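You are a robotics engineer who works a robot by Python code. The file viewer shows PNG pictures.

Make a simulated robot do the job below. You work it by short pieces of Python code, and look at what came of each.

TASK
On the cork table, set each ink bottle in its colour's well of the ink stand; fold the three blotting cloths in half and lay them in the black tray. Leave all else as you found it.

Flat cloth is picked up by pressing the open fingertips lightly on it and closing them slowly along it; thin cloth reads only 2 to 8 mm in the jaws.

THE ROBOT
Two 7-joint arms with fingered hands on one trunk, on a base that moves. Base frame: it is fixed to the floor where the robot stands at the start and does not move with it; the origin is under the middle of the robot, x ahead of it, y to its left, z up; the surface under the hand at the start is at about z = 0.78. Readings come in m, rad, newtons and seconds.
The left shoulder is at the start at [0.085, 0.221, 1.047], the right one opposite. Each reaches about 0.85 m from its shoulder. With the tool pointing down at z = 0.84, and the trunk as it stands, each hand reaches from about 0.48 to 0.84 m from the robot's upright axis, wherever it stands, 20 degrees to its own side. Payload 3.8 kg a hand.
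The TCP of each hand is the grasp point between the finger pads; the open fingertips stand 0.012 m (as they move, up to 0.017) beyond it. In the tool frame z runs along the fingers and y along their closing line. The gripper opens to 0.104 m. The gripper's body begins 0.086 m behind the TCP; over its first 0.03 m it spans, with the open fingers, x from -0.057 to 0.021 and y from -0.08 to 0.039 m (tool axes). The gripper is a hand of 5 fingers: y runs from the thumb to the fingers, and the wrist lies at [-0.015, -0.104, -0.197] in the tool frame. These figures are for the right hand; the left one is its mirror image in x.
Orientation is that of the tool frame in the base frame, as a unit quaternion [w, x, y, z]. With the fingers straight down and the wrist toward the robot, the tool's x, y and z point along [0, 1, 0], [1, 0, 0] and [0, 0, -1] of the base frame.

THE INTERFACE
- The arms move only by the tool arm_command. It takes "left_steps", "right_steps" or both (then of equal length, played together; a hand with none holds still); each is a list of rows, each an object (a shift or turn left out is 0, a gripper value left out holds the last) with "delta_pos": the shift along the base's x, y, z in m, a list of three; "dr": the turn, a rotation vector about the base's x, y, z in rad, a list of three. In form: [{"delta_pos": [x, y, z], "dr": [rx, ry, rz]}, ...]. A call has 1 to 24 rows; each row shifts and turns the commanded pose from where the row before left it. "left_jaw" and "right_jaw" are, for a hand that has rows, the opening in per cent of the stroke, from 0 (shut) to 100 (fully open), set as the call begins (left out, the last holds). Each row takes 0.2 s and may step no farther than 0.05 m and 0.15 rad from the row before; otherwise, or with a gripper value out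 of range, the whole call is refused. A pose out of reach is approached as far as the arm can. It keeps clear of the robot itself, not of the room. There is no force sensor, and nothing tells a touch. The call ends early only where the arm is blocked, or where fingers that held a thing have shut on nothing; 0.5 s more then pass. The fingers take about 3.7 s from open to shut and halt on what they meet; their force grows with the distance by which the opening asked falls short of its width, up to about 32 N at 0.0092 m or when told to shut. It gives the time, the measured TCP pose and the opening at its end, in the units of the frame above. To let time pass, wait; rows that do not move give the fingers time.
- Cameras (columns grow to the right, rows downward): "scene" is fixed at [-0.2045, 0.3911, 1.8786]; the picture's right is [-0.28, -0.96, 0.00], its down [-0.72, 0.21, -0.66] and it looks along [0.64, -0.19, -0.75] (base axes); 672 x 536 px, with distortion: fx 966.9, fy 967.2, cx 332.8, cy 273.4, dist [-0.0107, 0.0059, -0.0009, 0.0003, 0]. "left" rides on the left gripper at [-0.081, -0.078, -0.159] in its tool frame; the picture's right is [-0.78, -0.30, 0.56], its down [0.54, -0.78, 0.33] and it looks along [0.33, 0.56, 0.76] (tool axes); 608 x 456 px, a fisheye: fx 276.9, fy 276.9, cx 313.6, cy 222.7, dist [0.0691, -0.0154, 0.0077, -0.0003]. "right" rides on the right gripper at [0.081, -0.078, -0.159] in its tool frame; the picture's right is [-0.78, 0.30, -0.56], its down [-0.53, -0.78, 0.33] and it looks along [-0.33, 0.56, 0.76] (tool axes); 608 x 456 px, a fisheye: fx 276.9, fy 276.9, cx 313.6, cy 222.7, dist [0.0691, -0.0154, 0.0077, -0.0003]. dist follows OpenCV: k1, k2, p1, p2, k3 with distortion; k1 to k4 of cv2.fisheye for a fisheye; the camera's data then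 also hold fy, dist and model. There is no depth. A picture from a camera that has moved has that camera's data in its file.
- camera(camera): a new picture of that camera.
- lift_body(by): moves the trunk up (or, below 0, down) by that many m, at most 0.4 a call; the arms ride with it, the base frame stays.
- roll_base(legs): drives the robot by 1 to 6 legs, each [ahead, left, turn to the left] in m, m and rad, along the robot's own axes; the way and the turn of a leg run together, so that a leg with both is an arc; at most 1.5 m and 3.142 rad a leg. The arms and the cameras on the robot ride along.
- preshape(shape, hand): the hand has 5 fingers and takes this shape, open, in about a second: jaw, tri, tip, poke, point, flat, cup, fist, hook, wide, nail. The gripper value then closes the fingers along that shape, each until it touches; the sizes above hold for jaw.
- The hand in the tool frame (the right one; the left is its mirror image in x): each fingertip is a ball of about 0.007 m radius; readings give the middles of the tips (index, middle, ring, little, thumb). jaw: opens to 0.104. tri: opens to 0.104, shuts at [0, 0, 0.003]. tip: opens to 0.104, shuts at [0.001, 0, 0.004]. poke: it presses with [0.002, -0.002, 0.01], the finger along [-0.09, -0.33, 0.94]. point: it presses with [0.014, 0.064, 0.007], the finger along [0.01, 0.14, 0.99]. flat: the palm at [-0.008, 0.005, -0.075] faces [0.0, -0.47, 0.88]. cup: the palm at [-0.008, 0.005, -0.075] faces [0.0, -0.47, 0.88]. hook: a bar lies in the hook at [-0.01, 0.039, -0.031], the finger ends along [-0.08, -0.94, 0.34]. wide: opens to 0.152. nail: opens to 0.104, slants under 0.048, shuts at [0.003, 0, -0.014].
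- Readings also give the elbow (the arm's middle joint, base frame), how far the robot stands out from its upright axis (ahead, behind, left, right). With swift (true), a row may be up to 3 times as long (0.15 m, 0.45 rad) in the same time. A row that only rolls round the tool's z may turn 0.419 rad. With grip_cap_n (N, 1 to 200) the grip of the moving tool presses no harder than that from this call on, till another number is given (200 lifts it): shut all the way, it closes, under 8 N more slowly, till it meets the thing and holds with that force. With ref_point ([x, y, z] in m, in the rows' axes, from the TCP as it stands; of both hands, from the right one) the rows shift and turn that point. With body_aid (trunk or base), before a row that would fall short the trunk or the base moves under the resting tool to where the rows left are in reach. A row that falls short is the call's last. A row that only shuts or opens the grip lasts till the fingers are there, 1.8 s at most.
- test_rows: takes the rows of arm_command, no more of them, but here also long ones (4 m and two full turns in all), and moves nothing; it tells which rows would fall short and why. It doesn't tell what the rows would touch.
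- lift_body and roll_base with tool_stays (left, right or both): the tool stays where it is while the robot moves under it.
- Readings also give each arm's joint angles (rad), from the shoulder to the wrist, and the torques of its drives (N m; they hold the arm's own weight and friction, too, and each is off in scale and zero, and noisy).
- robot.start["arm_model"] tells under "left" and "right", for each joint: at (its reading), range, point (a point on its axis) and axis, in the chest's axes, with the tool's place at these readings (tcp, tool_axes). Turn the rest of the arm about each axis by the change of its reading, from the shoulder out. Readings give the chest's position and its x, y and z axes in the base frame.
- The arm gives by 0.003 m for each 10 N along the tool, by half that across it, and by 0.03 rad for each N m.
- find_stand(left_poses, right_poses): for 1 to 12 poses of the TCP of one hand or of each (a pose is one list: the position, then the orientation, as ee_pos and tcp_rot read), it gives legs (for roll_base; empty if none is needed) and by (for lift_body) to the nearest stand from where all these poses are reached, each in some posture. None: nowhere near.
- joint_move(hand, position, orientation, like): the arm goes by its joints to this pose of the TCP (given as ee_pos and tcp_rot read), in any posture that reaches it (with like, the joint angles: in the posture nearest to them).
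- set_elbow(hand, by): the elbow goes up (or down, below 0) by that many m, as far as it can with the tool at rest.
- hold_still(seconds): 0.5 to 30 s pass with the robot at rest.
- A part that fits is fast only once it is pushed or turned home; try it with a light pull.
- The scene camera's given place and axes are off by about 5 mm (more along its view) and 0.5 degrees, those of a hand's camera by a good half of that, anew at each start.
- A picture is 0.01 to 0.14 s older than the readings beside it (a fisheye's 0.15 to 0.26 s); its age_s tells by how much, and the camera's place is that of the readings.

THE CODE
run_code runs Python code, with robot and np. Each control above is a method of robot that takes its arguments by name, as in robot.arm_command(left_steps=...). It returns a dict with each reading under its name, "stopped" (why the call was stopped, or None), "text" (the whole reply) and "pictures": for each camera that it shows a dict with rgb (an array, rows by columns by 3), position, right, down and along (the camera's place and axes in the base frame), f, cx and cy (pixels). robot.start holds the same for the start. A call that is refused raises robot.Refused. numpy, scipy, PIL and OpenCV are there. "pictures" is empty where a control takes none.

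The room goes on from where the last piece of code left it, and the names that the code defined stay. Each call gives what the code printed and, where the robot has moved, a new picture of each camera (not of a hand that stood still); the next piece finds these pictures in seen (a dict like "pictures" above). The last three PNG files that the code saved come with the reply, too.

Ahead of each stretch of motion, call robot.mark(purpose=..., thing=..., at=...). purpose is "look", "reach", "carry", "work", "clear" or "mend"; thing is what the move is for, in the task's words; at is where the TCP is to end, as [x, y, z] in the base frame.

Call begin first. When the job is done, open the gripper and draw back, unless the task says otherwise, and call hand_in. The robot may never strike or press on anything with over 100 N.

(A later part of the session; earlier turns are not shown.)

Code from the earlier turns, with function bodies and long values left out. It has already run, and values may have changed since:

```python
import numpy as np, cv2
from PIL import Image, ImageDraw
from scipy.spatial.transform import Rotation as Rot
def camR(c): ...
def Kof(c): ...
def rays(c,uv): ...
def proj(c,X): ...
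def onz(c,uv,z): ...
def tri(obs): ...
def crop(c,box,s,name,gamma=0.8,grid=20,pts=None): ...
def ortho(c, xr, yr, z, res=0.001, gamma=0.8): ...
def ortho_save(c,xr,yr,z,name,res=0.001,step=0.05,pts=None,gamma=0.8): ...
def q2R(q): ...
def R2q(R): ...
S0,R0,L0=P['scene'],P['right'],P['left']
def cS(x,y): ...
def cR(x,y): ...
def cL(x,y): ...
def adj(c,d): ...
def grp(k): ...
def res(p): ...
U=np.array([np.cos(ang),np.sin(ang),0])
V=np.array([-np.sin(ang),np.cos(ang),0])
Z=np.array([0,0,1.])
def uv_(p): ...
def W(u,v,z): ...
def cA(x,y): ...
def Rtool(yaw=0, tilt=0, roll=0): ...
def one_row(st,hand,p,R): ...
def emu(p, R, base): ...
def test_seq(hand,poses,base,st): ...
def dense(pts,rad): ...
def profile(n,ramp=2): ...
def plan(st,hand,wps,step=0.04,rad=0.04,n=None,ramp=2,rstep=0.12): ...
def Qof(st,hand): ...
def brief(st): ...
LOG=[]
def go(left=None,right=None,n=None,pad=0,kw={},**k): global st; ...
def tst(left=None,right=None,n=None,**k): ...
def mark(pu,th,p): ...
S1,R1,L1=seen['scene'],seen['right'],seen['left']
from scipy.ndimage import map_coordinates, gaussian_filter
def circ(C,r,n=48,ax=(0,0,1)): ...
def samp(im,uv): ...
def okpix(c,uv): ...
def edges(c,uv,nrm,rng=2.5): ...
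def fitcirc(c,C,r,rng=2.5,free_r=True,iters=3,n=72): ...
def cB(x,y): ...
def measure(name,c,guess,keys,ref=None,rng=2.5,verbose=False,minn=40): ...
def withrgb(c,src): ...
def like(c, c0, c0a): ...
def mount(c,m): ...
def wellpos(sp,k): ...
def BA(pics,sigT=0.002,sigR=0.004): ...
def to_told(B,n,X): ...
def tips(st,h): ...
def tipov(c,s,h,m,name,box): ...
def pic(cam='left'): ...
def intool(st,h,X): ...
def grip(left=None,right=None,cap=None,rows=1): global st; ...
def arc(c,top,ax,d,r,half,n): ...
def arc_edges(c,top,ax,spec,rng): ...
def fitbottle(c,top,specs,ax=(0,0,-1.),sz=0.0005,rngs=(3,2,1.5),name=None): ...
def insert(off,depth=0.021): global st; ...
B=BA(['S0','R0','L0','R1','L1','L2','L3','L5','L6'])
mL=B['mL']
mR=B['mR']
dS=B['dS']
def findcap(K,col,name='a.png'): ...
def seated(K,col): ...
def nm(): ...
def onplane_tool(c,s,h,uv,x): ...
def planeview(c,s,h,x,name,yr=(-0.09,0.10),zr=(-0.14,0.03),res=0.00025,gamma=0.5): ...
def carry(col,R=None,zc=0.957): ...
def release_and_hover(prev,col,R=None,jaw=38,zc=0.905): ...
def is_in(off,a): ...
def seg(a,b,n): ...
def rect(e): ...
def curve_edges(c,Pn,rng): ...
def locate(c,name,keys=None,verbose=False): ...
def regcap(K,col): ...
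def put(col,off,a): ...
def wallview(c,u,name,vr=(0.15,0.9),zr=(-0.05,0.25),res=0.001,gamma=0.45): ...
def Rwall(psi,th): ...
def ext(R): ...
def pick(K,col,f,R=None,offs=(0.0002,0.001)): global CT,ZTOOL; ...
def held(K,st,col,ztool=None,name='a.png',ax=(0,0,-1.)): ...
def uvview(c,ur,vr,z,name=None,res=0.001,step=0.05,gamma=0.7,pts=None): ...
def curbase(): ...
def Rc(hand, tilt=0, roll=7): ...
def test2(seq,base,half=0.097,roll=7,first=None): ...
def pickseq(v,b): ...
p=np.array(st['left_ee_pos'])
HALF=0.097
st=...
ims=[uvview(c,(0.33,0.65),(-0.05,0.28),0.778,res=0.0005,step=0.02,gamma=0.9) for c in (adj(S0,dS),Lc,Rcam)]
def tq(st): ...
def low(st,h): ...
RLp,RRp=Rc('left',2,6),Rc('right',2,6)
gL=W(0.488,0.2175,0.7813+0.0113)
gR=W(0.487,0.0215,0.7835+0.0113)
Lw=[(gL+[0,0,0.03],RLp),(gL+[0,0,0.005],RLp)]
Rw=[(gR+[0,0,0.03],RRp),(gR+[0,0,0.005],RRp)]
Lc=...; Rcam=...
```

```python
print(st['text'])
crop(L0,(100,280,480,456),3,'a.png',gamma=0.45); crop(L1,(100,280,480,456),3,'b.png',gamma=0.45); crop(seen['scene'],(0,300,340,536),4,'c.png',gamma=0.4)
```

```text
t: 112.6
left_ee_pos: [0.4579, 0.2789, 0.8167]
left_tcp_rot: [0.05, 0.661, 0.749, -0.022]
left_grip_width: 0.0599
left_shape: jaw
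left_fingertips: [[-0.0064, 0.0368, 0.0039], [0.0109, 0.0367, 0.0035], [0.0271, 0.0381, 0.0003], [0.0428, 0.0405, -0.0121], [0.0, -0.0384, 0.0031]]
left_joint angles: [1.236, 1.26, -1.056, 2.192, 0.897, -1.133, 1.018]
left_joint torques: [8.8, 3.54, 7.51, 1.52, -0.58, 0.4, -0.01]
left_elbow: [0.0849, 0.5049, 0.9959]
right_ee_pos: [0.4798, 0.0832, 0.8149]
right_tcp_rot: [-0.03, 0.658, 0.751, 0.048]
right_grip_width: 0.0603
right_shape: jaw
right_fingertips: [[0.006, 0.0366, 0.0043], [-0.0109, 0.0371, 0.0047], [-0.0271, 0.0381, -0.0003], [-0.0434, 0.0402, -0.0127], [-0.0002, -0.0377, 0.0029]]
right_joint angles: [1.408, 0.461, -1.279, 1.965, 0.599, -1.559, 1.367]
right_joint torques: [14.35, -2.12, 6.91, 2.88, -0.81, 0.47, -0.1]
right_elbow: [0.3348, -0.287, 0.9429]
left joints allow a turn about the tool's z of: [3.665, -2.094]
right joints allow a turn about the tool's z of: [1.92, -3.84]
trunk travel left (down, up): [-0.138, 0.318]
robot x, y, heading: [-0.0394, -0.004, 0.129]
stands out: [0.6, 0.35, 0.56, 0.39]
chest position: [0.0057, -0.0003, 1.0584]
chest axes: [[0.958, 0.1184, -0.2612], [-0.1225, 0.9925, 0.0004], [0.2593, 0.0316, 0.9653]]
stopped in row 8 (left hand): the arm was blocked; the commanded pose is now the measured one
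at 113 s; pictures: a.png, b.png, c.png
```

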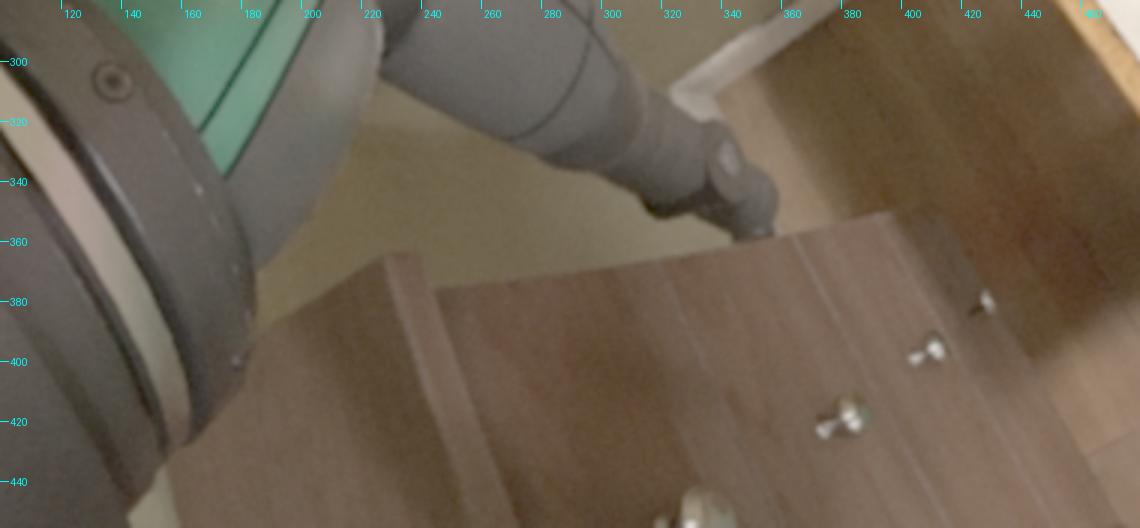

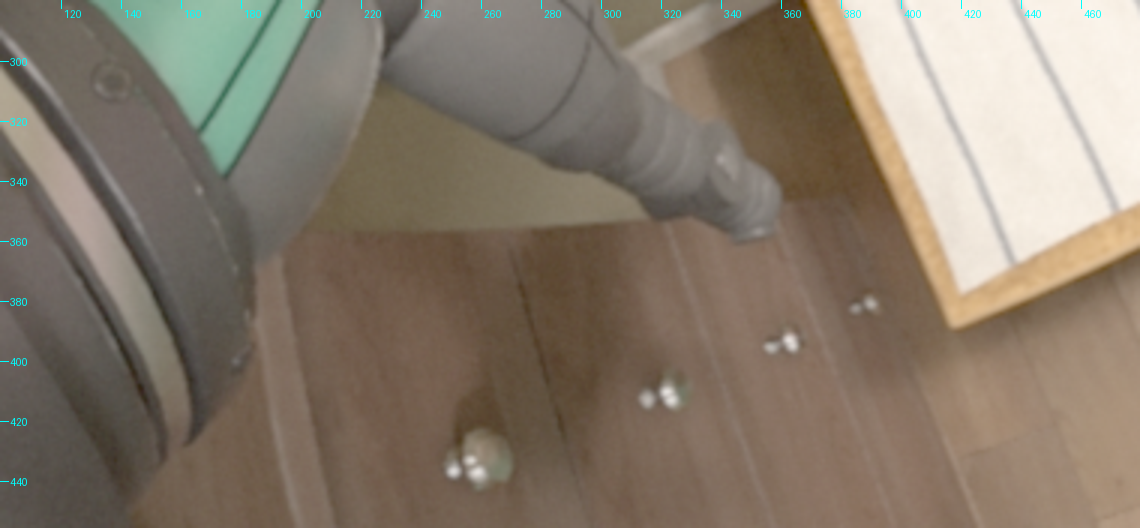

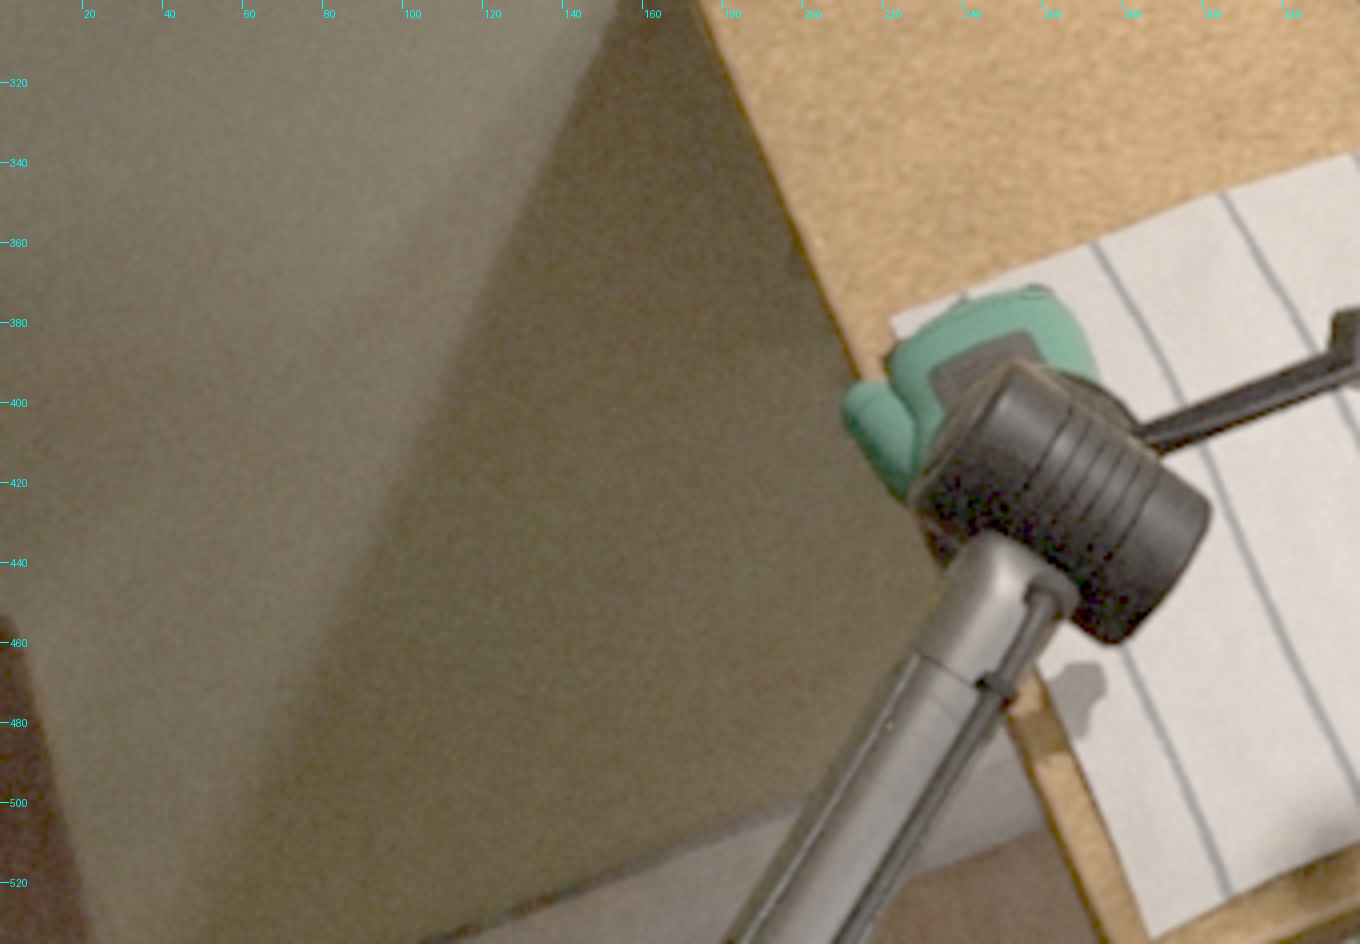

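```python
def cD(x,y): return (100+x/3-.5,280+y/3-.5)
c0,c1=B['cams']['L0'],B['cams']['L1']; Sa=adj(seen['scene'],dS)
for n,ob in {'knob1':[(c0,cD(708,512)),(c1,cD(486,455))],'knob2':[(c0,cD(850,415)),(c1,cD(672,392))],'knob3':[(c0,cD(933,347)),(c1,cD(790,341))],
  'top corner':[(c0,cD(385,257)),(Sa,(2.5,454))]}.items():
    X,e=tri(ob); print(n,uv_(X),np.array(e))
print('elbow',uv_(np.array(st['left_elbow'])))
print('left elbows so far',[(round(s['t'],1),uv_(np.array(s['left_elbow']))[0].round(3).tolist()) for s in LOG[-3:]], uv_(np.array(robot.start['left_elbow'])))
```

```text
knob1 [[0.3555 0.5042 0.8265]] [0.0009 0.0009]
knob2 [[0.3522 0.5174 0.6217]] [0.0008 0.0008]
knob3 [[0.3534 0.5161 0.4151]] [0.0018 0.0018]
top corner [[0.5049 0.5272 0.9343]] [0.0001 0.0001]
elbow [[0.1487 0.4899 0.9959]]
left elbows so far [(103.1, [0.384, 0.062, 0.972]), (106.9, [0.215, 0.321, 1.002]), (112.6, [0.149, 0.49, 0.996])] [[0.2453 0.4423 0.9291]]
at 113 s; pictures: none, as the robot has not moved
```

```python
def test3(seq,base,half=0.098,roll=6):
    sh=curbase()-W(base[0],base[1],0); a={}
    for h,sg in(('left',1),('right',-1)):
        p0=np.array(st[h+'_ee_pos']); Q0=Qof(st,h); rows=[]
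        for i,(u,v,z,t) in enumerate(seq):
            p=W(u,v+sg*half,z)+sh; R=Rc(h,t,roll)
            rows.append({'delta_pos':(p-p0).tolist(),'dr':Rot.from_matrix(R@Q0.T).as_rotvec().tolist()}); p0,Q0=p,R
        a[h+'_steps']=rows
    t=robot.test_rows(**a)['text']; return ' | '.join(l for l in t.split('\n') if 'fingertips' not in l)
d0=np.abs(S0['rgb'][440:536,0:40].astype(float).mean(2)-seen['scene']['rgb'][440:536,0:40].astype(float).mean(2)); print('dresser corner change',d0.mean(),d0.max())
t=test3([(0.488,0.119,0.815,2),(0.488,0.119,0.787,2),(0.488,0.119,0.86,5),(0.50,0.119,0.94,20)],(-0.04,-0.10)); print(t)
if t.startswith('every'):
    mark('mend','white blotting cloth',st['left_ee_pos'])
    st=robot.roll_base(legs=[[0,-0.10,0]],tool_stays='both'); brief(st); print('elbow',uv_(np.array(st['left_elbow'])),uv_(np.array(st['right_elbow'])),uv_(curbase()),st['stands out'])
```

```text
dresser corner change 2.176041666666667 10.333333333333332
every row is in reach
t 115.6 stopped None
left xyz [0.4576 0.2803 0.8166] uvz [0.4897 0.2195 0.8166] w 0.0599 zaxis [ 0.044  -0.0978 -0.9942] j [1.178, 1.506, -1.021, 2.094, 1.127, -0.899, 0.747]
right xyz [0.4802 0.0845 0.8151] uvz [0.4871 0.0225 0.8151] w 0.0603 zaxis [ 0.0183  0.1088 -0.9939] j [1.449, 0.131, -1.33, 1.696, 0.543, -1.595, 1.419]
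elbow [[0.0904 0.4116 1.0339]] [[ 0.3163 -0.3311  0.945 ]] [[-0.0386 -0.0996  0.    ]] [0.6, 0.35, 0.58, 0.35]
at 116 s; pictures: scene
```

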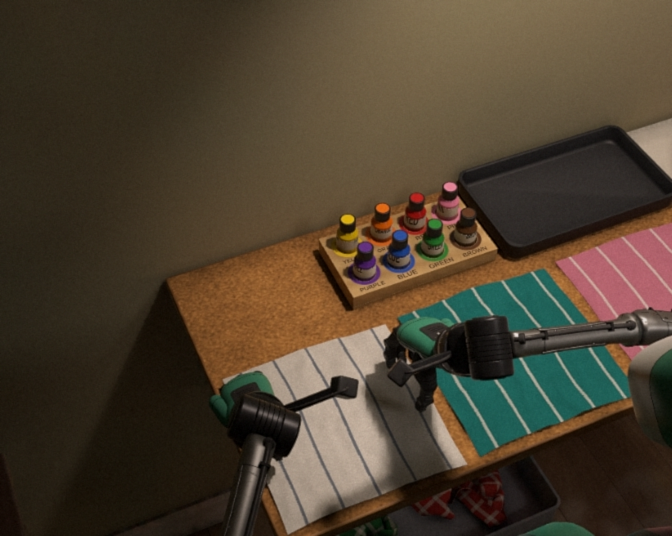

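```python
def uvraw(c,ur,vr,z,res=0.0005):
    us=np.arange(ur[1],ur[0],-res); vs=np.arange(vr[1],vr[0],-res); Uu,Vv=np.meshgrid(us,vs,indexing='ij')
    uv=proj(c,Uu.ravel()[:,None]*U+Vv.ravel()[:,None]*V+z*Z).astype(np.float32).reshape(len(us),len(vs),2)
    return cv2.remap(c['rgb'],uv[...,0],uv[...,1],cv2.INTER_CUBIC).astype(float),us,vs
def cloth_meas(c,vc,z=0.782,verbose=True):
    # far and near edge along the cloth, and stripe places, in this camera's top view
    a,us,vs=uvraw(c,(0.335,0.635),(vc-0.14,vc+0.14),z); L=np.log(a+8); chroma=gaussian_filter(L[...,2]-L[...,0],(1,5)); lum=gaussian_filter(L.mean(2),(8,1.5))
    out={'far':[],'near':[]}
    for dv in(0.075,0.025,-0.025,-0.075):
        j=np.abs(vs-vc-dv).argmin(); g=np.gradient(chroma[:,j])
        for k,lo,hi,sg in(('far',0.603,0.628,1),('near',0.352,0.375,-1)):
            m=np.where((us>lo)&(us<hi))[0]; w=np.maximum(sg*g[m]-0.6*(sg*g[m]).max(),0); out[k].append((w*us[m]).sum()/w.sum())
    sp=[]
    for u in(0.585,0.49,0.40):
        i=np.abs(us-u).argmin(); d2=np.abs(gaussian_filter(lum[i],10)-lum[i]); row=[]
        for dv in(0.1,0.05,0,-0.05,-0.1):
            m=np.where(np.abs(vs-vc-dv)<0.011)[0]; w=np.maximum(d2[m]-0.6*d2[m].max(),0); row.append((w*vs[m]).sum()/w.sum())
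        sp.append(row)
    out={k:np.array(v) for k,v in out.items()}; out['sp']=np.array(sp); return out
ref=cloth_meas(adj(S0,dS),0.119,0.779); print(ref)
Lc=mount(pic('left'),mL); Rcam=mount(pic('right'),mR)
for n,c in(('L',Lc),('R',Rcam)):
    m=cloth_meas(c,0.119); print(n,uv_(c['position']),{k:m[k]-ref[k] for k in m})
```

```text
{'far': array([0.6147, 0.6167, 0.6159, 0.6115]), 'near': array([0.3642, 0.3634, 0.3629, 0.3617]), 'sp': array([[0.2147, 0.1654, 0.1165, 0.0664, 0.017 ],
       [0.217 , 0.1668, 0.116 , 0.0655, 0.0153],
       [0.2186, 0.1691, 0.1204, 0.0704, 0.0211]])}
code53:13: RuntimeWarning: invalid value encountered in scalar divide
  m=np.where((us>lo)&(us<hi))[0]; w=np.maximum(sg*g[m]-0.6*(sg*g[m]).max(),0); out[k].append((w*us[m]).sum()/w.sum())
L [[0.4017 0.1567 0.9815]] {'far': array([-0.0001, -0.0022, -0.0024, -0.0032]), 'near': array([-0.0001, -0.0005, -0.0008,     nan]), 'sp': array([[ 0.0012, -0.0034, -0.0034, -0.003 , -0.0022],
       [-0.0033, -0.0032, -0.0027, -0.0022, -0.0011],
       [-0.0019, -0.0023, -0.002 , -0.0013,  0.0085]])}
R [[0.4064 0.0865 0.9752]] {'far': array([0.0032, 0.0025, 0.0024, 0.0027]), 'near': array([   nan, 0.0015, 0.0017, 0.0017]), 'sp': array([[ 0.0006, -0.0006, -0.0017, -0.0014, -0.0017],
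       [-0.001 , -0.0013, -0.0006, -0.0014, -0.0014],
       [-0.0027, -0.0012, -0.0021, -0.0016, -0.0014]])}
at 116 s; pictures: none, as the robot has not moved
```

```python
def down(gL,gR,RL_,RR_,fr=(0.22,0.3,0.24,0.14,0.07,0.03),pad=1,**kw):
    global st
    a={}
    for h,g,R in(('left',gL,RL_),('right',gR,RR_)):
        d=g-np.array(st[h+'_ee_pos']); r=Rot.from_matrix(R@Qof(st,h).T).as_rotvec(); lat=np.zeros(len(fr)); lat[:2]=0.5
        a[h+'_steps']=[{'delta_pos':[float(d[0]*l),float(d[1]*l),float(d[2]*f)],'dr':(r*l).tolist()} for f,l in zip(fr,lat)]+[{'delta_pos':[0,0,0]}]*pad
    st=robot.arm_command(**a,**kw); LOG.append(st)
def report():
    brief(st)
    for h in('left','right'): print(h,'tq',st[h+'_joint torques'],'tip bottoms',low(st,h),st[h+'_fingertips'])
report()
gL=W(0.4875,0.215,0.781+0.0113-0.003); gR=W(0.4875,0.019,0.7828+0.0113-0.003)
mark('reach','white blotting cloth',gL)
down(gL,gR,RLp,RRp); report()
```

```text
t 115.6 stopped None
left xyz [0.4576 0.2803 0.8166] uvz [0.4897 0.2195 0.8166] w 0.0599 zaxis [ 0.044  -0.0978 -0.9942] j [1.178, 1.506, -1.021, 2.094, 1.127, -0.899, 0.747]
right xyz [0.4802 0.0845 0.8151] uvz [0.4871 0.0225 0.8151] w 0.0603 zaxis [ 0.0183  0.1088 -0.9939] j [1.449, 0.131, -1.33, 1.696, 0.543, -1.595, 1.419]
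left tq [8.17, 5.31, 7.74, 0.9, -0.39, 0.5, 0.01] tip bottoms [0.8076 0.8062 0.8078 0.8186 0.8053] [[-0.0064, 0.0368, 0.0039], [0.0109, 0.0367, 0.0035], [0.0271, 0.0381, 0.0003], [0.0428, 0.0405, -0.0121], [0.0, -0.0384, 0.0031]]
right tq [14.66, -3.82, 6.96, 3.59, -0.78, 0.43, -0.17] tip bottoms [0.8056 0.8035 0.8068 0.8175 0.804 ] [[0.006, 0.0366, 0.0043], [-0.0109, 0.0371, 0.0047], [-0.0271, 0.0381, -0.0003], [-0.0434, 0.0402, -0.0127], [-0.0002, -0.0377, 0.0029]]
t 117.0 stopped None
left xyz [0.4564 0.2755 0.7927] uvz [0.4879 0.2149 0.7927] w 0.0599 zaxis [ 0.0417 -0.0978 -0.9943] j [1.136, 1.487, -1.047, 2.091, 1.051, -0.862, 0.803]
right xyz [0.4805 0.0812 0.7955] uvz [0.4869 0.0191 0.7955] w 0.0599 zaxis [ 0.0138  0.1127 -0.9935] j [1.414, 0.147, -1.349, 1.691, 0.515, -1.559, 1.422]
left tq [5.98, 4.98, 5.28, 0.64, -0.15, 0.07, -0.1] tip bottoms [0.7835 0.7822 0.7837 0.7945 0.7815] [[-0.0064, 0.0368, 0.0039], [0.0109, 0.0367, 0.0035], [0.0271, 0.0381, 0.0003], [0.0428, 0.0405, -0.0121], [0.0, -0.0384, 0.0031]]
right tq [11.6, -3.28, 3.89, 2.47, 0.0, 0.06, -0.22] tip bottoms [0.7859 0.7837 0.7869 0.7975 0.7845] [[0.006, 0.0366, 0.0043], [-0.0109, 0.0371, 0.0047], [-0.0271, 0.0381, -0.0003], [-0.0434, 0.0402, -0.0127], [-0.0002, -0.0377, 0.0029]]
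at 117 s; pictures: scene, right, left
```

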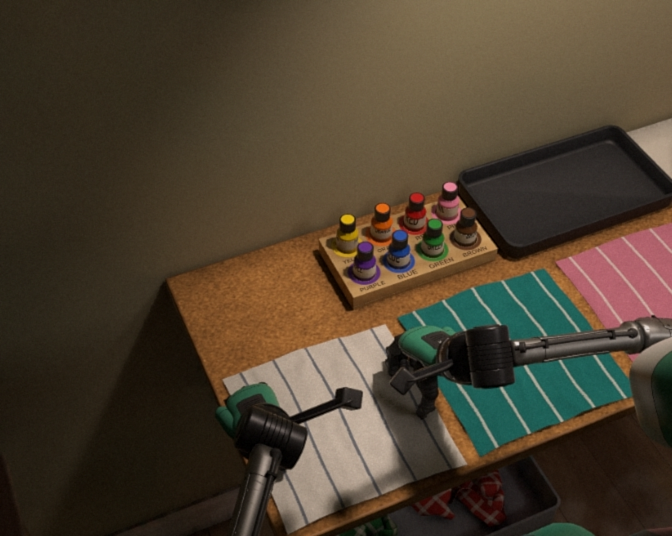

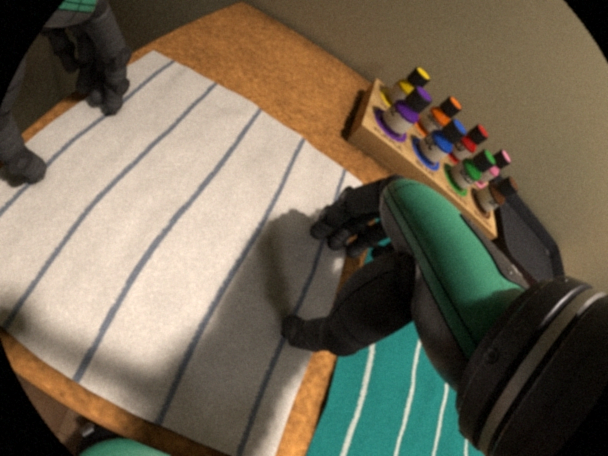

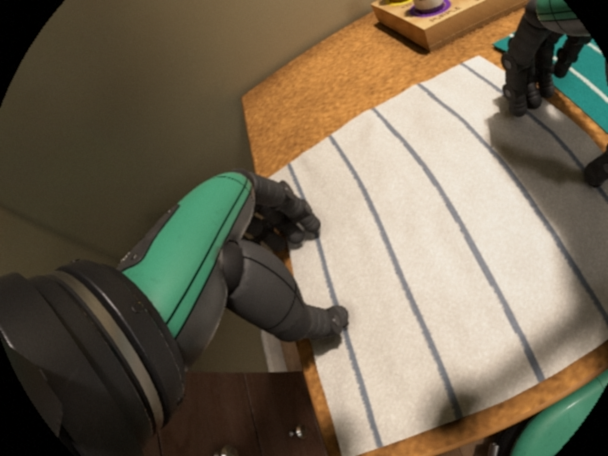

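```python
mark('work','white blotting cloth',st['left_ee_pos'])
grip(left=0,right=0,cap=200,rows=4); report()
Sa=adj(pic('scene'),dS); Lc=mount(pic('left'),mL); Rcam=mount(pic('right'),mR)
for n,c,z in zip('abc',(Lc,Rcam,Sa),(0.781,0.7828,0.779)): uvview(c,(0.33,0.65),(-0.05,0.28),z,n+'.png',res=0.0005,step=0.02,gamma=0.9)
```

```text
t 120.7 stopped stopped in row 3 (right hand): the held thing left the tool; the commanded pose is now the measured one
left xyz [0.4563 0.2746 0.7946] uvz [0.4876 0.2141 0.7946] w 0.0007 zaxis [ 0.0447 -0.1004 -0.9939] j [1.138, 1.491, -1.044, 2.096, 1.051, -0.864, 0.806]
right xyz [0.4815 0.0817 0.7971] uvz [0.488  0.0195 0.7971] w 0.0 zaxis [ 0.0293  0.1124 -0.9932] j [1.417, 0.147, -1.353, 1.696, 0.503, -1.562, 1.428]
left tq [6.02, 6.19, 5.92, 0.73, -0.42, 0.27, -0.05] tip bottoms [0.7853 0.7858 0.7839 0.7953 0.7861] [[-0.007, 0.0003, 0.0031], [0.0112, 0.0053, 0.0008], [0.0279, -0.0009, 0.0007], [0.0424, 0.002, -0.0122], [-0.0009, -0.0123, 0.0012]]
right tq [12.03, -3.92, 4.7, 2.77, 0.25, 0.35, -0.07] tip bottoms [0.7881 0.7846 0.7872 0.7975 0.787 ] [[0.0057, -0.0016, 0.0026], [-0.012, 0.0069, 0.0045], [-0.0269, 0.0034, 0.0002], [-0.0436, 0.0024, -0.0121], [-0.005, -0.002, 0.0025]]
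at 122 s; pictures: scene, right, left, a.png, b.png, c.png
```

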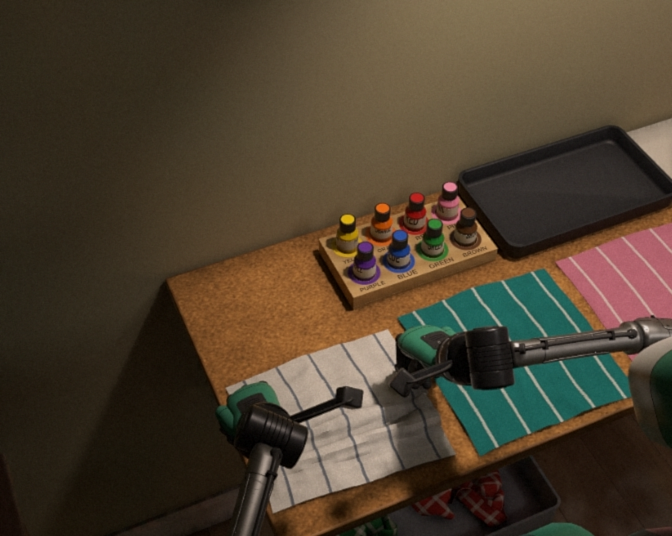

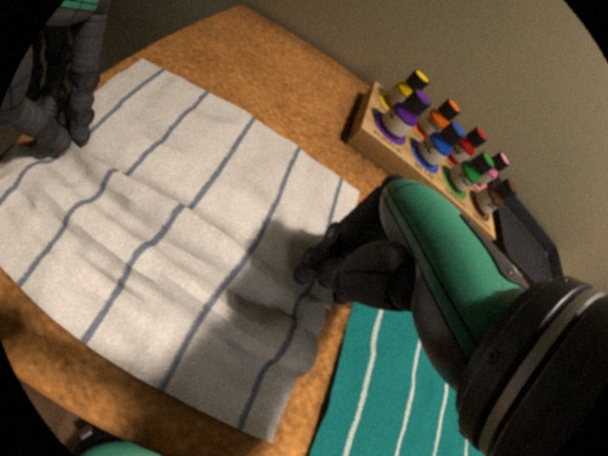

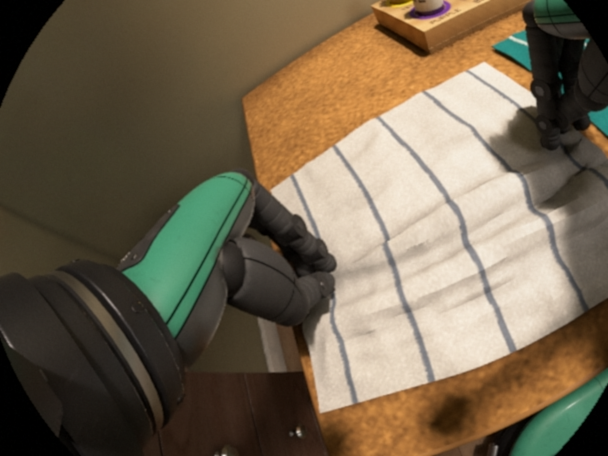

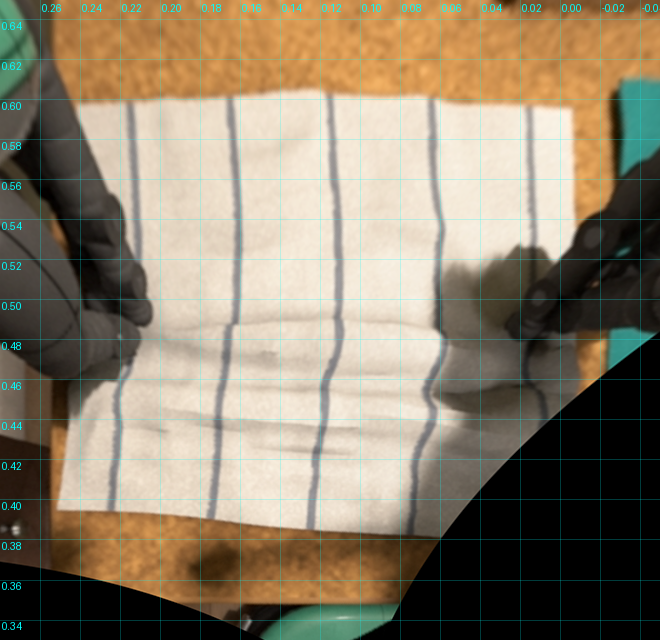

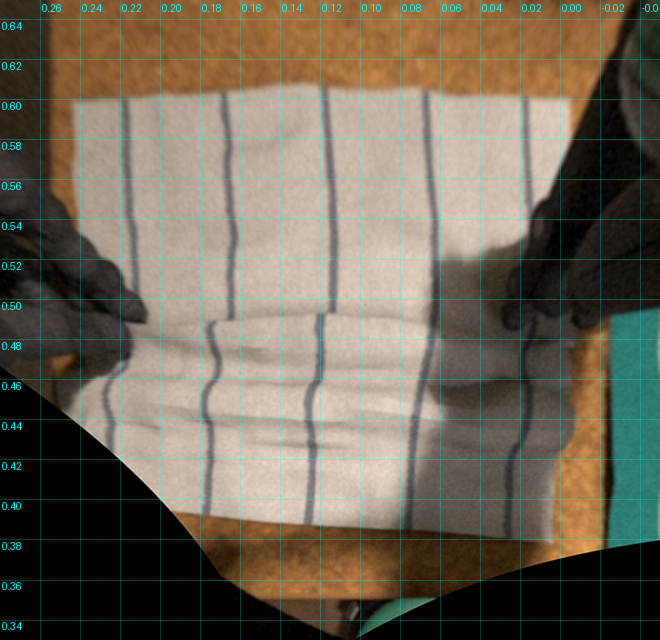

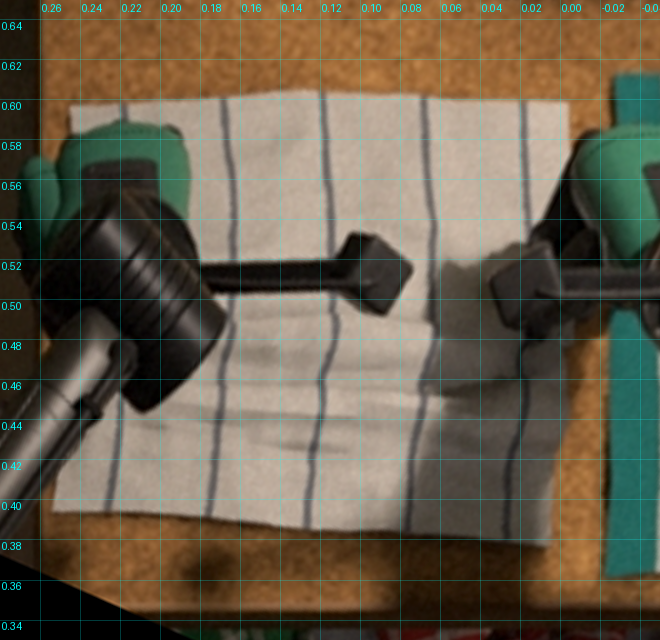

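```python
crop(Lc,(260,215,400,335),8,'a.png',gamma=0.6); crop(Rcam,(240,220,380,340),8,'b.png',gamma=0.45)
I1=crop(Rcam,(10,80,150,200),5,'c.png',gamma=0.55); I2=crop(Lc,(488,80,608,200),5,'c.png',gamma=0.55)
I=Image.new('RGB',(1300,600)); I.paste(I1,(0,0)); I.paste(I2,(700,0)); I.save('c.png')
```

```text
at 122 s; pictures: a.png, b.png, c.png
```

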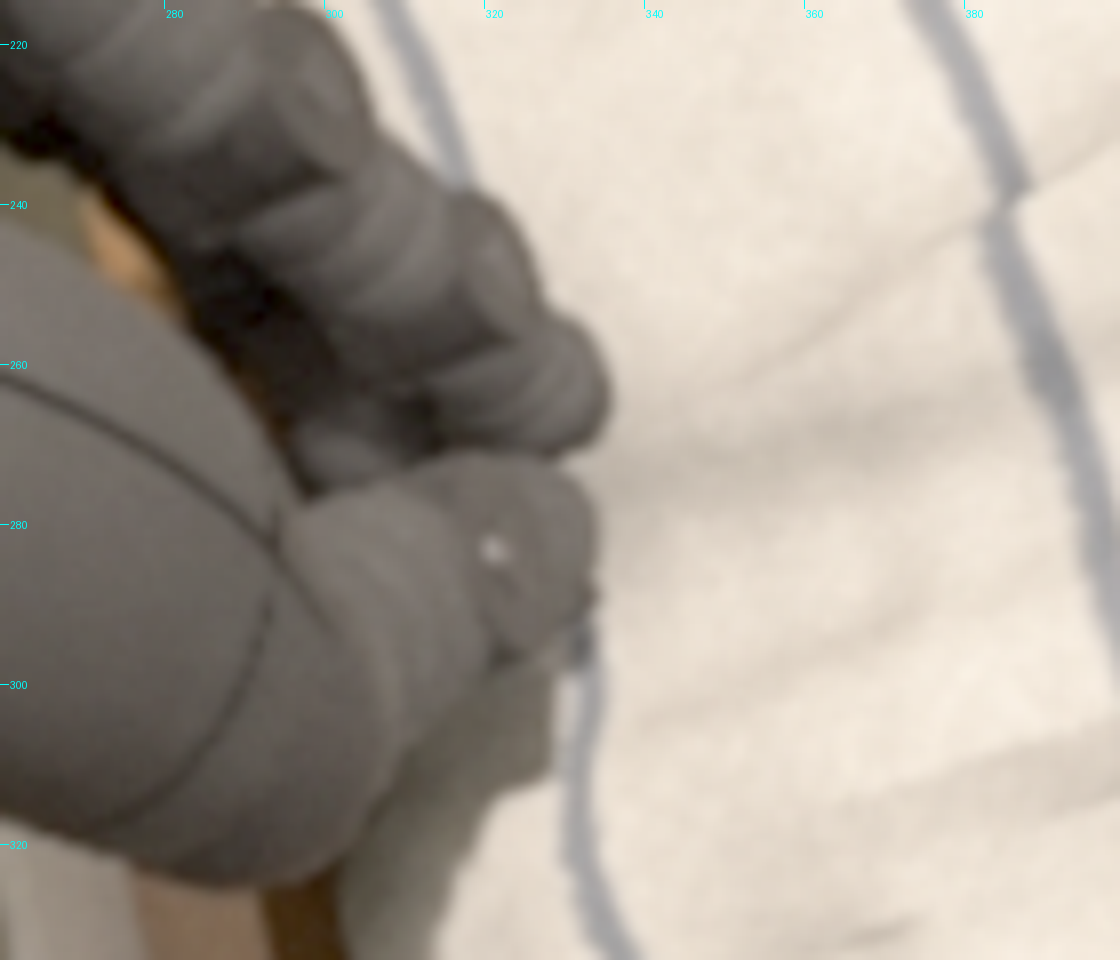

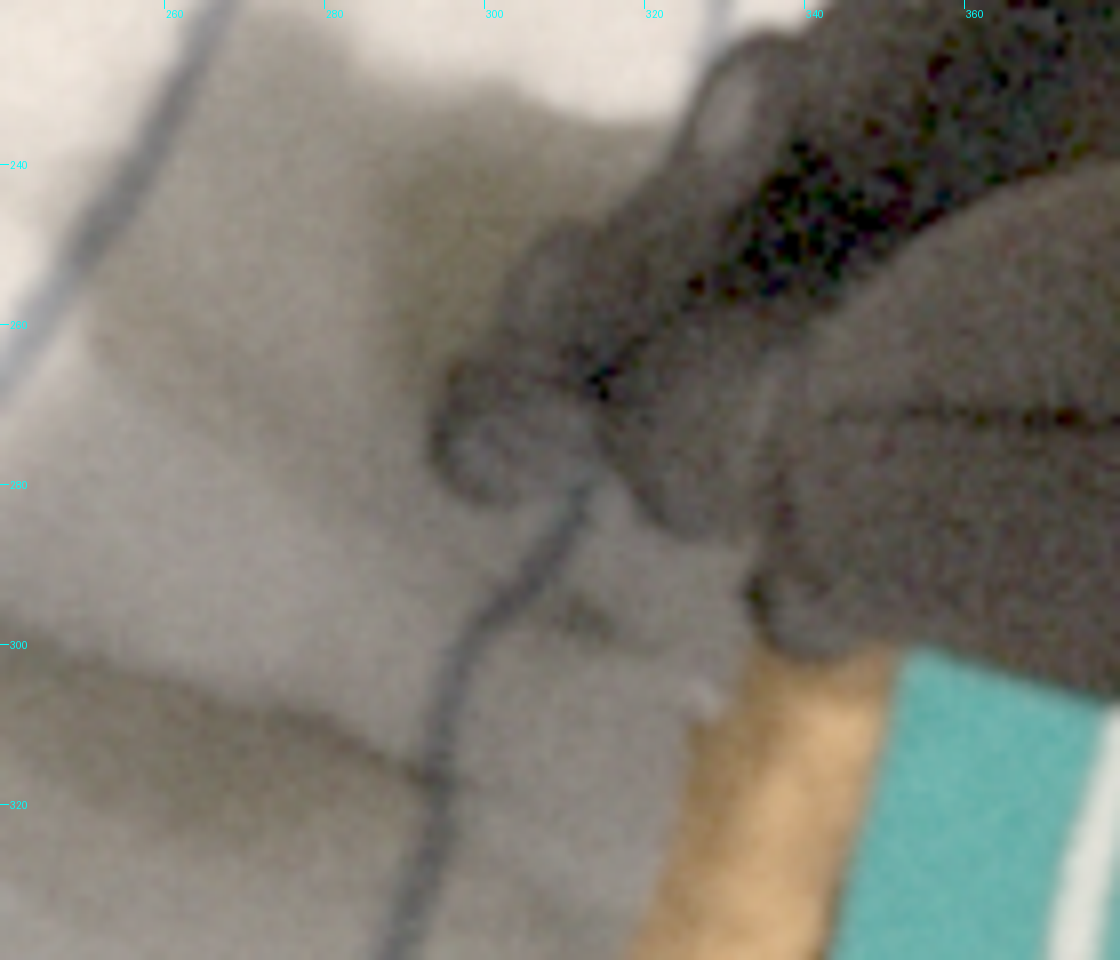

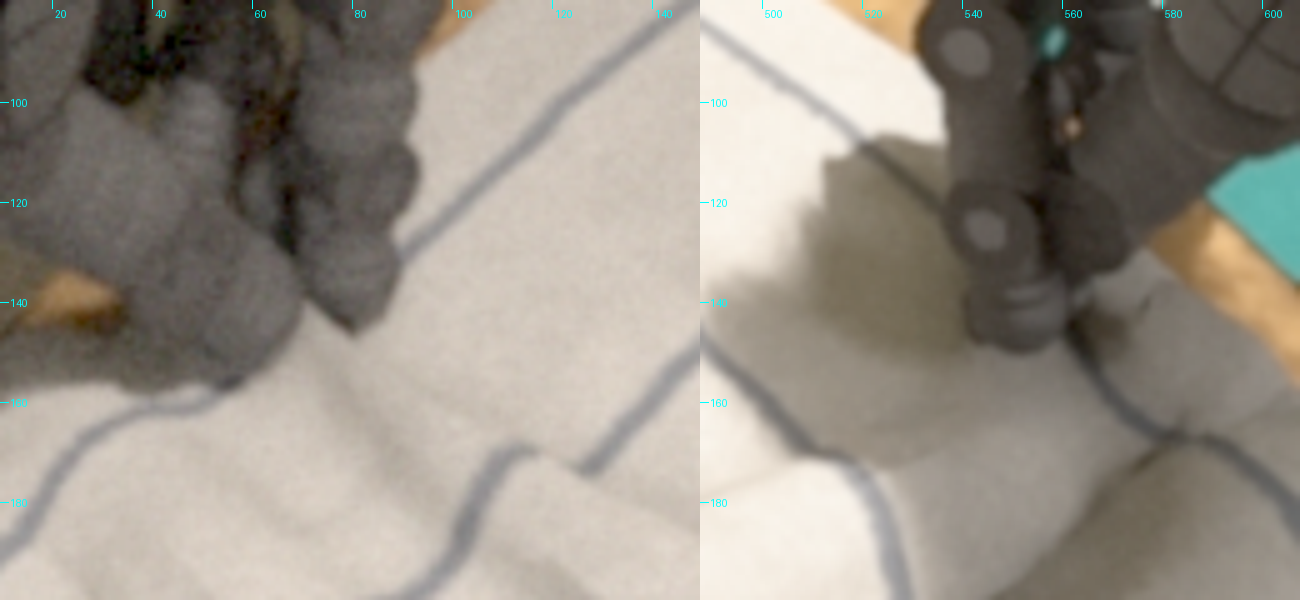

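```python
mark('mend','white blotting cloth',np.array(st['right_ee_pos'])+[0,0,0.02])
up=[{'delta_pos':[0,0,d]} for d in(0.004,0.007,0.007,0.004,0,0)]
st=robot.arm_command(left_steps=up,right_steps=up); LOG.append(st); report()
Sa=adj(pic('scene'),dS); Lc=mount(pic('left'),mL); Rcam=mount(pic('right'),mR)
for n,c,z in zip('ab',(Lc,Rcam),(0.781,0.7828)): uvview(c,(0.33,0.65),(-0.05,0.28),z,n+'.png',res=0.0005,step=0.02,gamma=0.9)
I1=crop(Rcam,(0,60,200,240),4,'c.png',gamma=0.7); I2=crop(Lc,(448,60,608,240),4,'c.png',gamma=0.7)
I=Image.new('RGB',(1440,720)); I.paste(I1,(0,0)); I.paste(I2,(800,0)); I.save('c.png')
```

```text
t 124.3 stopped None
left xyz [0.457  0.2748 0.8147] uvz [0.4884 0.2142 0.8147] w 0.0004 zaxis [ 0.0417 -0.0978 -0.9943] j [1.164, 1.499, -1.011, 2.108, 1.101, -0.909, 0.784]
right xyz [0.4815 0.0819 0.8156] uvz [0.488  0.0197 0.8156] w 0.0 zaxis [ 0.0237  0.112  -0.9934] j [1.438, 0.14, -1.319, 1.707, 0.531, -1.595, 1.41]
left tq [7.77, 5.33, 7.65, 0.73, -0.39, 0.52, 0.0] tip bottoms [0.8053 0.8059 0.8041 0.8155 0.8062] [[-0.007, 0.0003, 0.0031], [0.0112, 0.0053, 0.0008], [0.0279, -0.0009, 0.0007], [0.0424, 0.002, -0.0122], [-0.0009, -0.0123, 0.0012]]
right tq [14.36, -4.1, 6.85, 3.08, -0.8, 0.54, -0.19] tip bottoms [0.8084 0.8027 0.8055 0.8174 0.8093] [[0.0082, -0.0001, 0.0011], [-0.0126, 0.0061, 0.0048], [-0.0278, 0.0039, 0.0003], [-0.0435, 0.0062, -0.0133], [-0.0006, 0.0067, -0.0005]]
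at 124 s; pictures: scene, right, left, a.png, b.png, c.png
```

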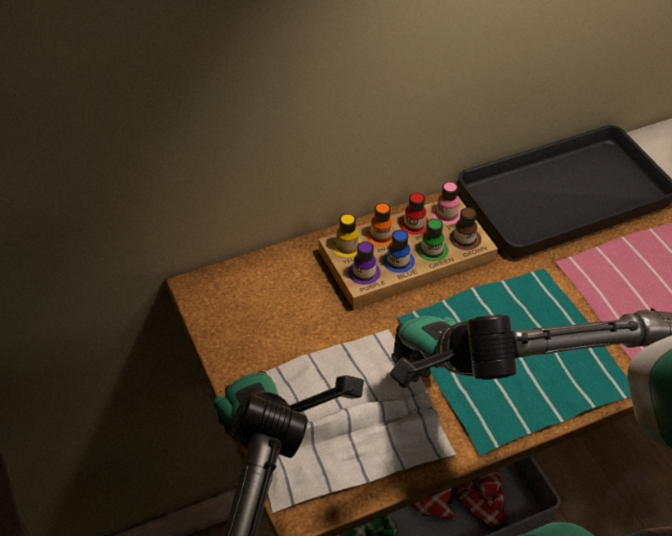

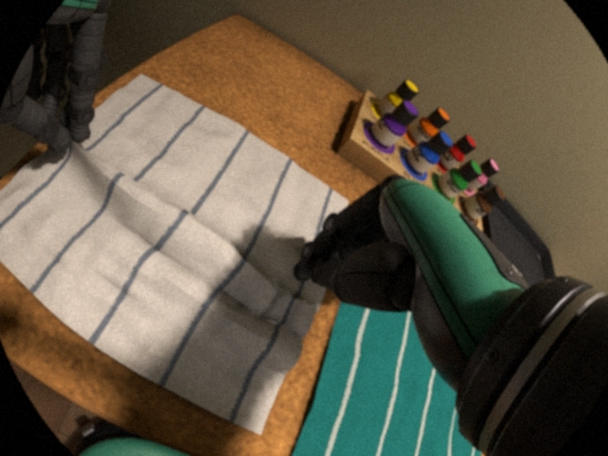

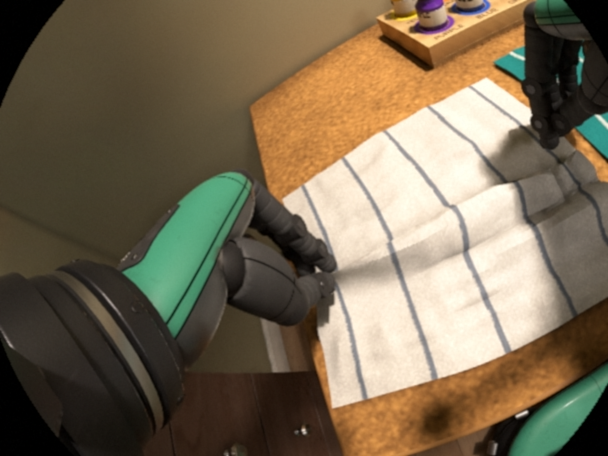

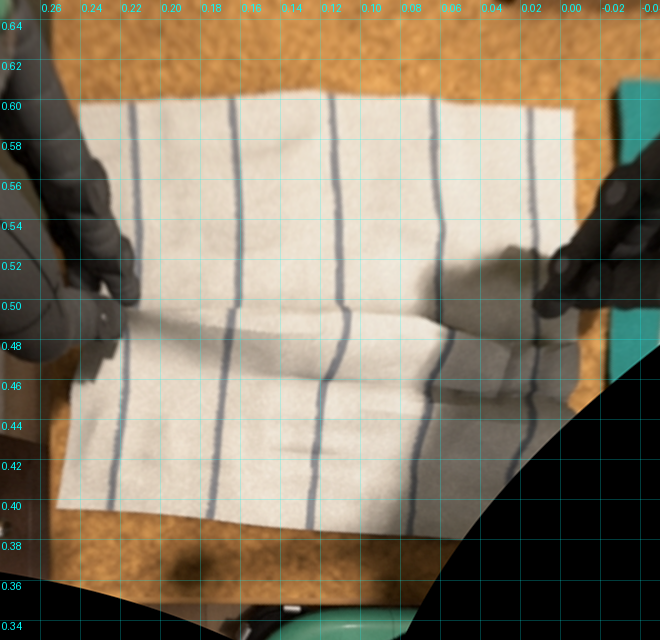

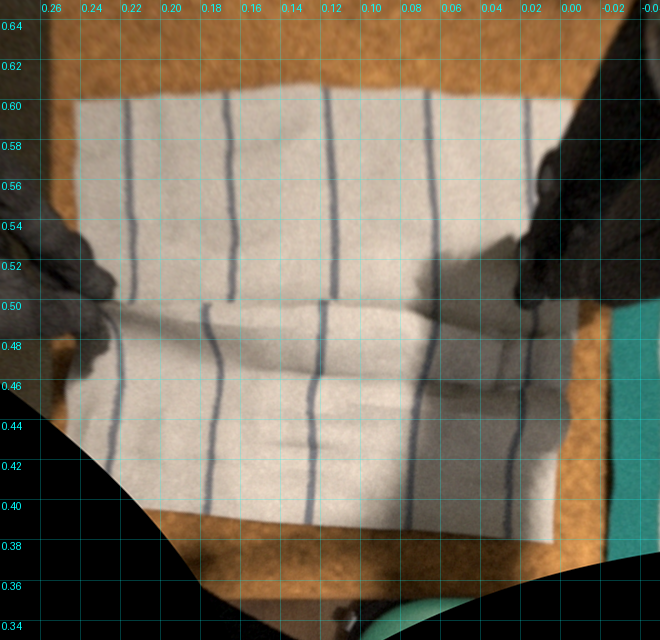

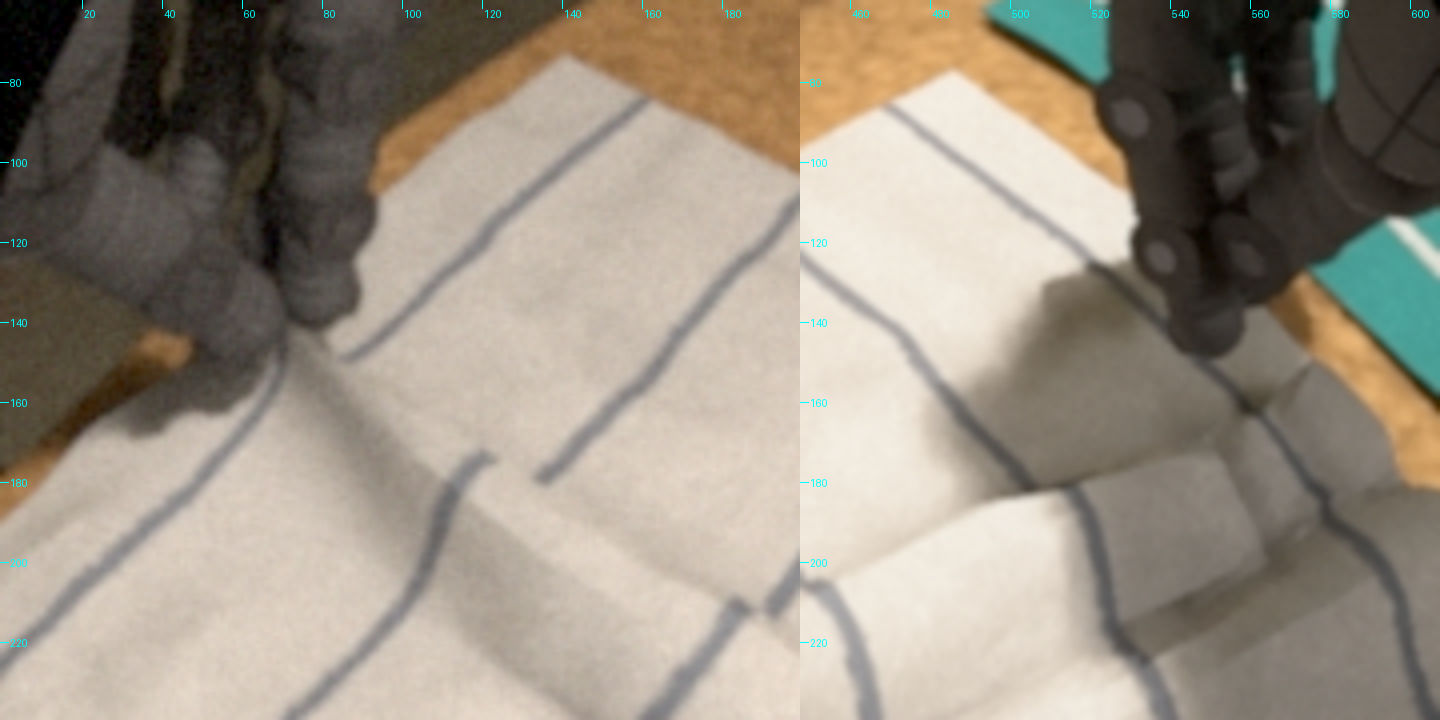

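```python
def stripe_pts(c,z,v0,ur=(0.37,0.61),hw=0.022,dark=True):
    a,us,vs=uvraw(c,ur,(v0-hw,v0+hw),z); L=np.log(a+8); f=(L[...,2]-L[...,0])*1.5-L.mean(2) if dark else L[...,0]+L[...,1]
    g=gaussian_filter(f,(1,2.5))-gaussian_filter(f,(1,9)); out=[]
    for i in range(0,len(us),2):
        j=g[i].argmax()
        if g[i,j]>0.05 and 6<j<len(vs)-7 and a[i,j].mean()>28:
            w=np.maximum(g[i,j-6:j+7]-0.5*g[i,j],0); out.append(W(us[i],(w*vs[j-6:j+7]).sum()/w.sum(),z))
    return np.array(out)
def stereo(cL,cR,v0,zL=0.781,zR=0.7828,**k):
    a=stripe_pts(cL,zL,v0,**k); b=stripe_pts(cR,zR,v0,**k); sh=W(-0.0026,-0.0012,zL-zR); b=b+sh; oL=cL['position']; oR=cR['position']+sh
    dl=a-oL; dr=b-oR; bl=oR-oL; out=[]
    for d in dl:
        n=np.cross(d,bl); n/=np.linalg.norm(n); e=(dr@n); j=np.abs(e).argmin()
        if abs(e[j])>0.001: continue
        t=np.linalg.lstsq(np.stack([d,-dr[j]],1),bl,rcond=None)[0]; out.append(oL+t[0]*d)
    return uv_(np.array(out))
import matplotlib; matplotlib.use('Agg'); import matplotlib.pyplot as plt
fig,ax=plt.subplots(5,1,figsize=(14,12))
for k,v0 in enumerate((0.218,0.168,0.118,0.067,0.019)):
    q=stereo(Lc,Rcam,v0,hw=0.016); ax[k].plot(q[:,0],q[:,2],'.',ms=3); ax[k].set_xlim(0.37,0.61); ax[k].set_ylim(0.775,0.815); ax[k].set_aspect('equal'); ax[k].grid(); ax[k].set_xticks(np.arange(0.37,0.61,0.01))
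plt.tight_layout(); plt.savefig('a.png',dpi=95)
crop(Lc,(330,130,608,400),5,'b.png',gamma=2.2,grid=0)
```

```text
Traceback (most recent call last):
  File "code58", line 18, in <module>
    import matplotlib; matplotlib.use('Agg'); import matplotlib.pyplot as plt
    ^^^^^^^^^^^^^^^^^
ModuleNotFoundError: No module named 'matplotlib'
at 124 s; pictures: none, as the robot has not moved
```

```python
def profiles(cL,cR,vlist,name,ur=(0.36,0.62),zr=(0.775,0.825),**k):
    sc_=5000; Hh=int((zr[1]-zr[0])*sc_); I=Image.new('RGB',(int((ur[1]-ur[0])*sc_),Hh*len(vlist)),'white'); D=ImageDraw.Draw(I)
    for n,v0 in enumerate(vlist):
        for u in np.arange(ur[0],ur[1],0.01): x=(u-ur[0])*sc_; D.line([x,n*Hh,x,(n+1)*Hh],fill=(220,220,220)); D.text((x+2,n*Hh),f'{u:.2f}',fill='gray')
        for z in np.arange(0.78,zr[1],0.01): y=n*Hh+(zr[1]-z)*sc_; D.line([0,y,I.width,y],fill=(220,220,220)); D.text((0,y),f'{z:.2f}',fill='gray')
        for p in stereo(cL,cR,v0,hw=0.016,**k):
            x=(p[0]-ur[0])*sc_; y=n*Hh+(zr[1]-np.clip(p[2],*zr))*sc_; D.ellipse([x-2,y-2,x+2,y+2],fill='blue')
    I.save(name)
profiles(Lc,Rcam,(0.218,0.168,0.118,0.067,0.019),'a.png')
crop(Lc,(330,130,608,400),5,'b.png',gamma=2.2,grid=0)
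```

```text
at 124 s; pictures: a.png, b.png
```

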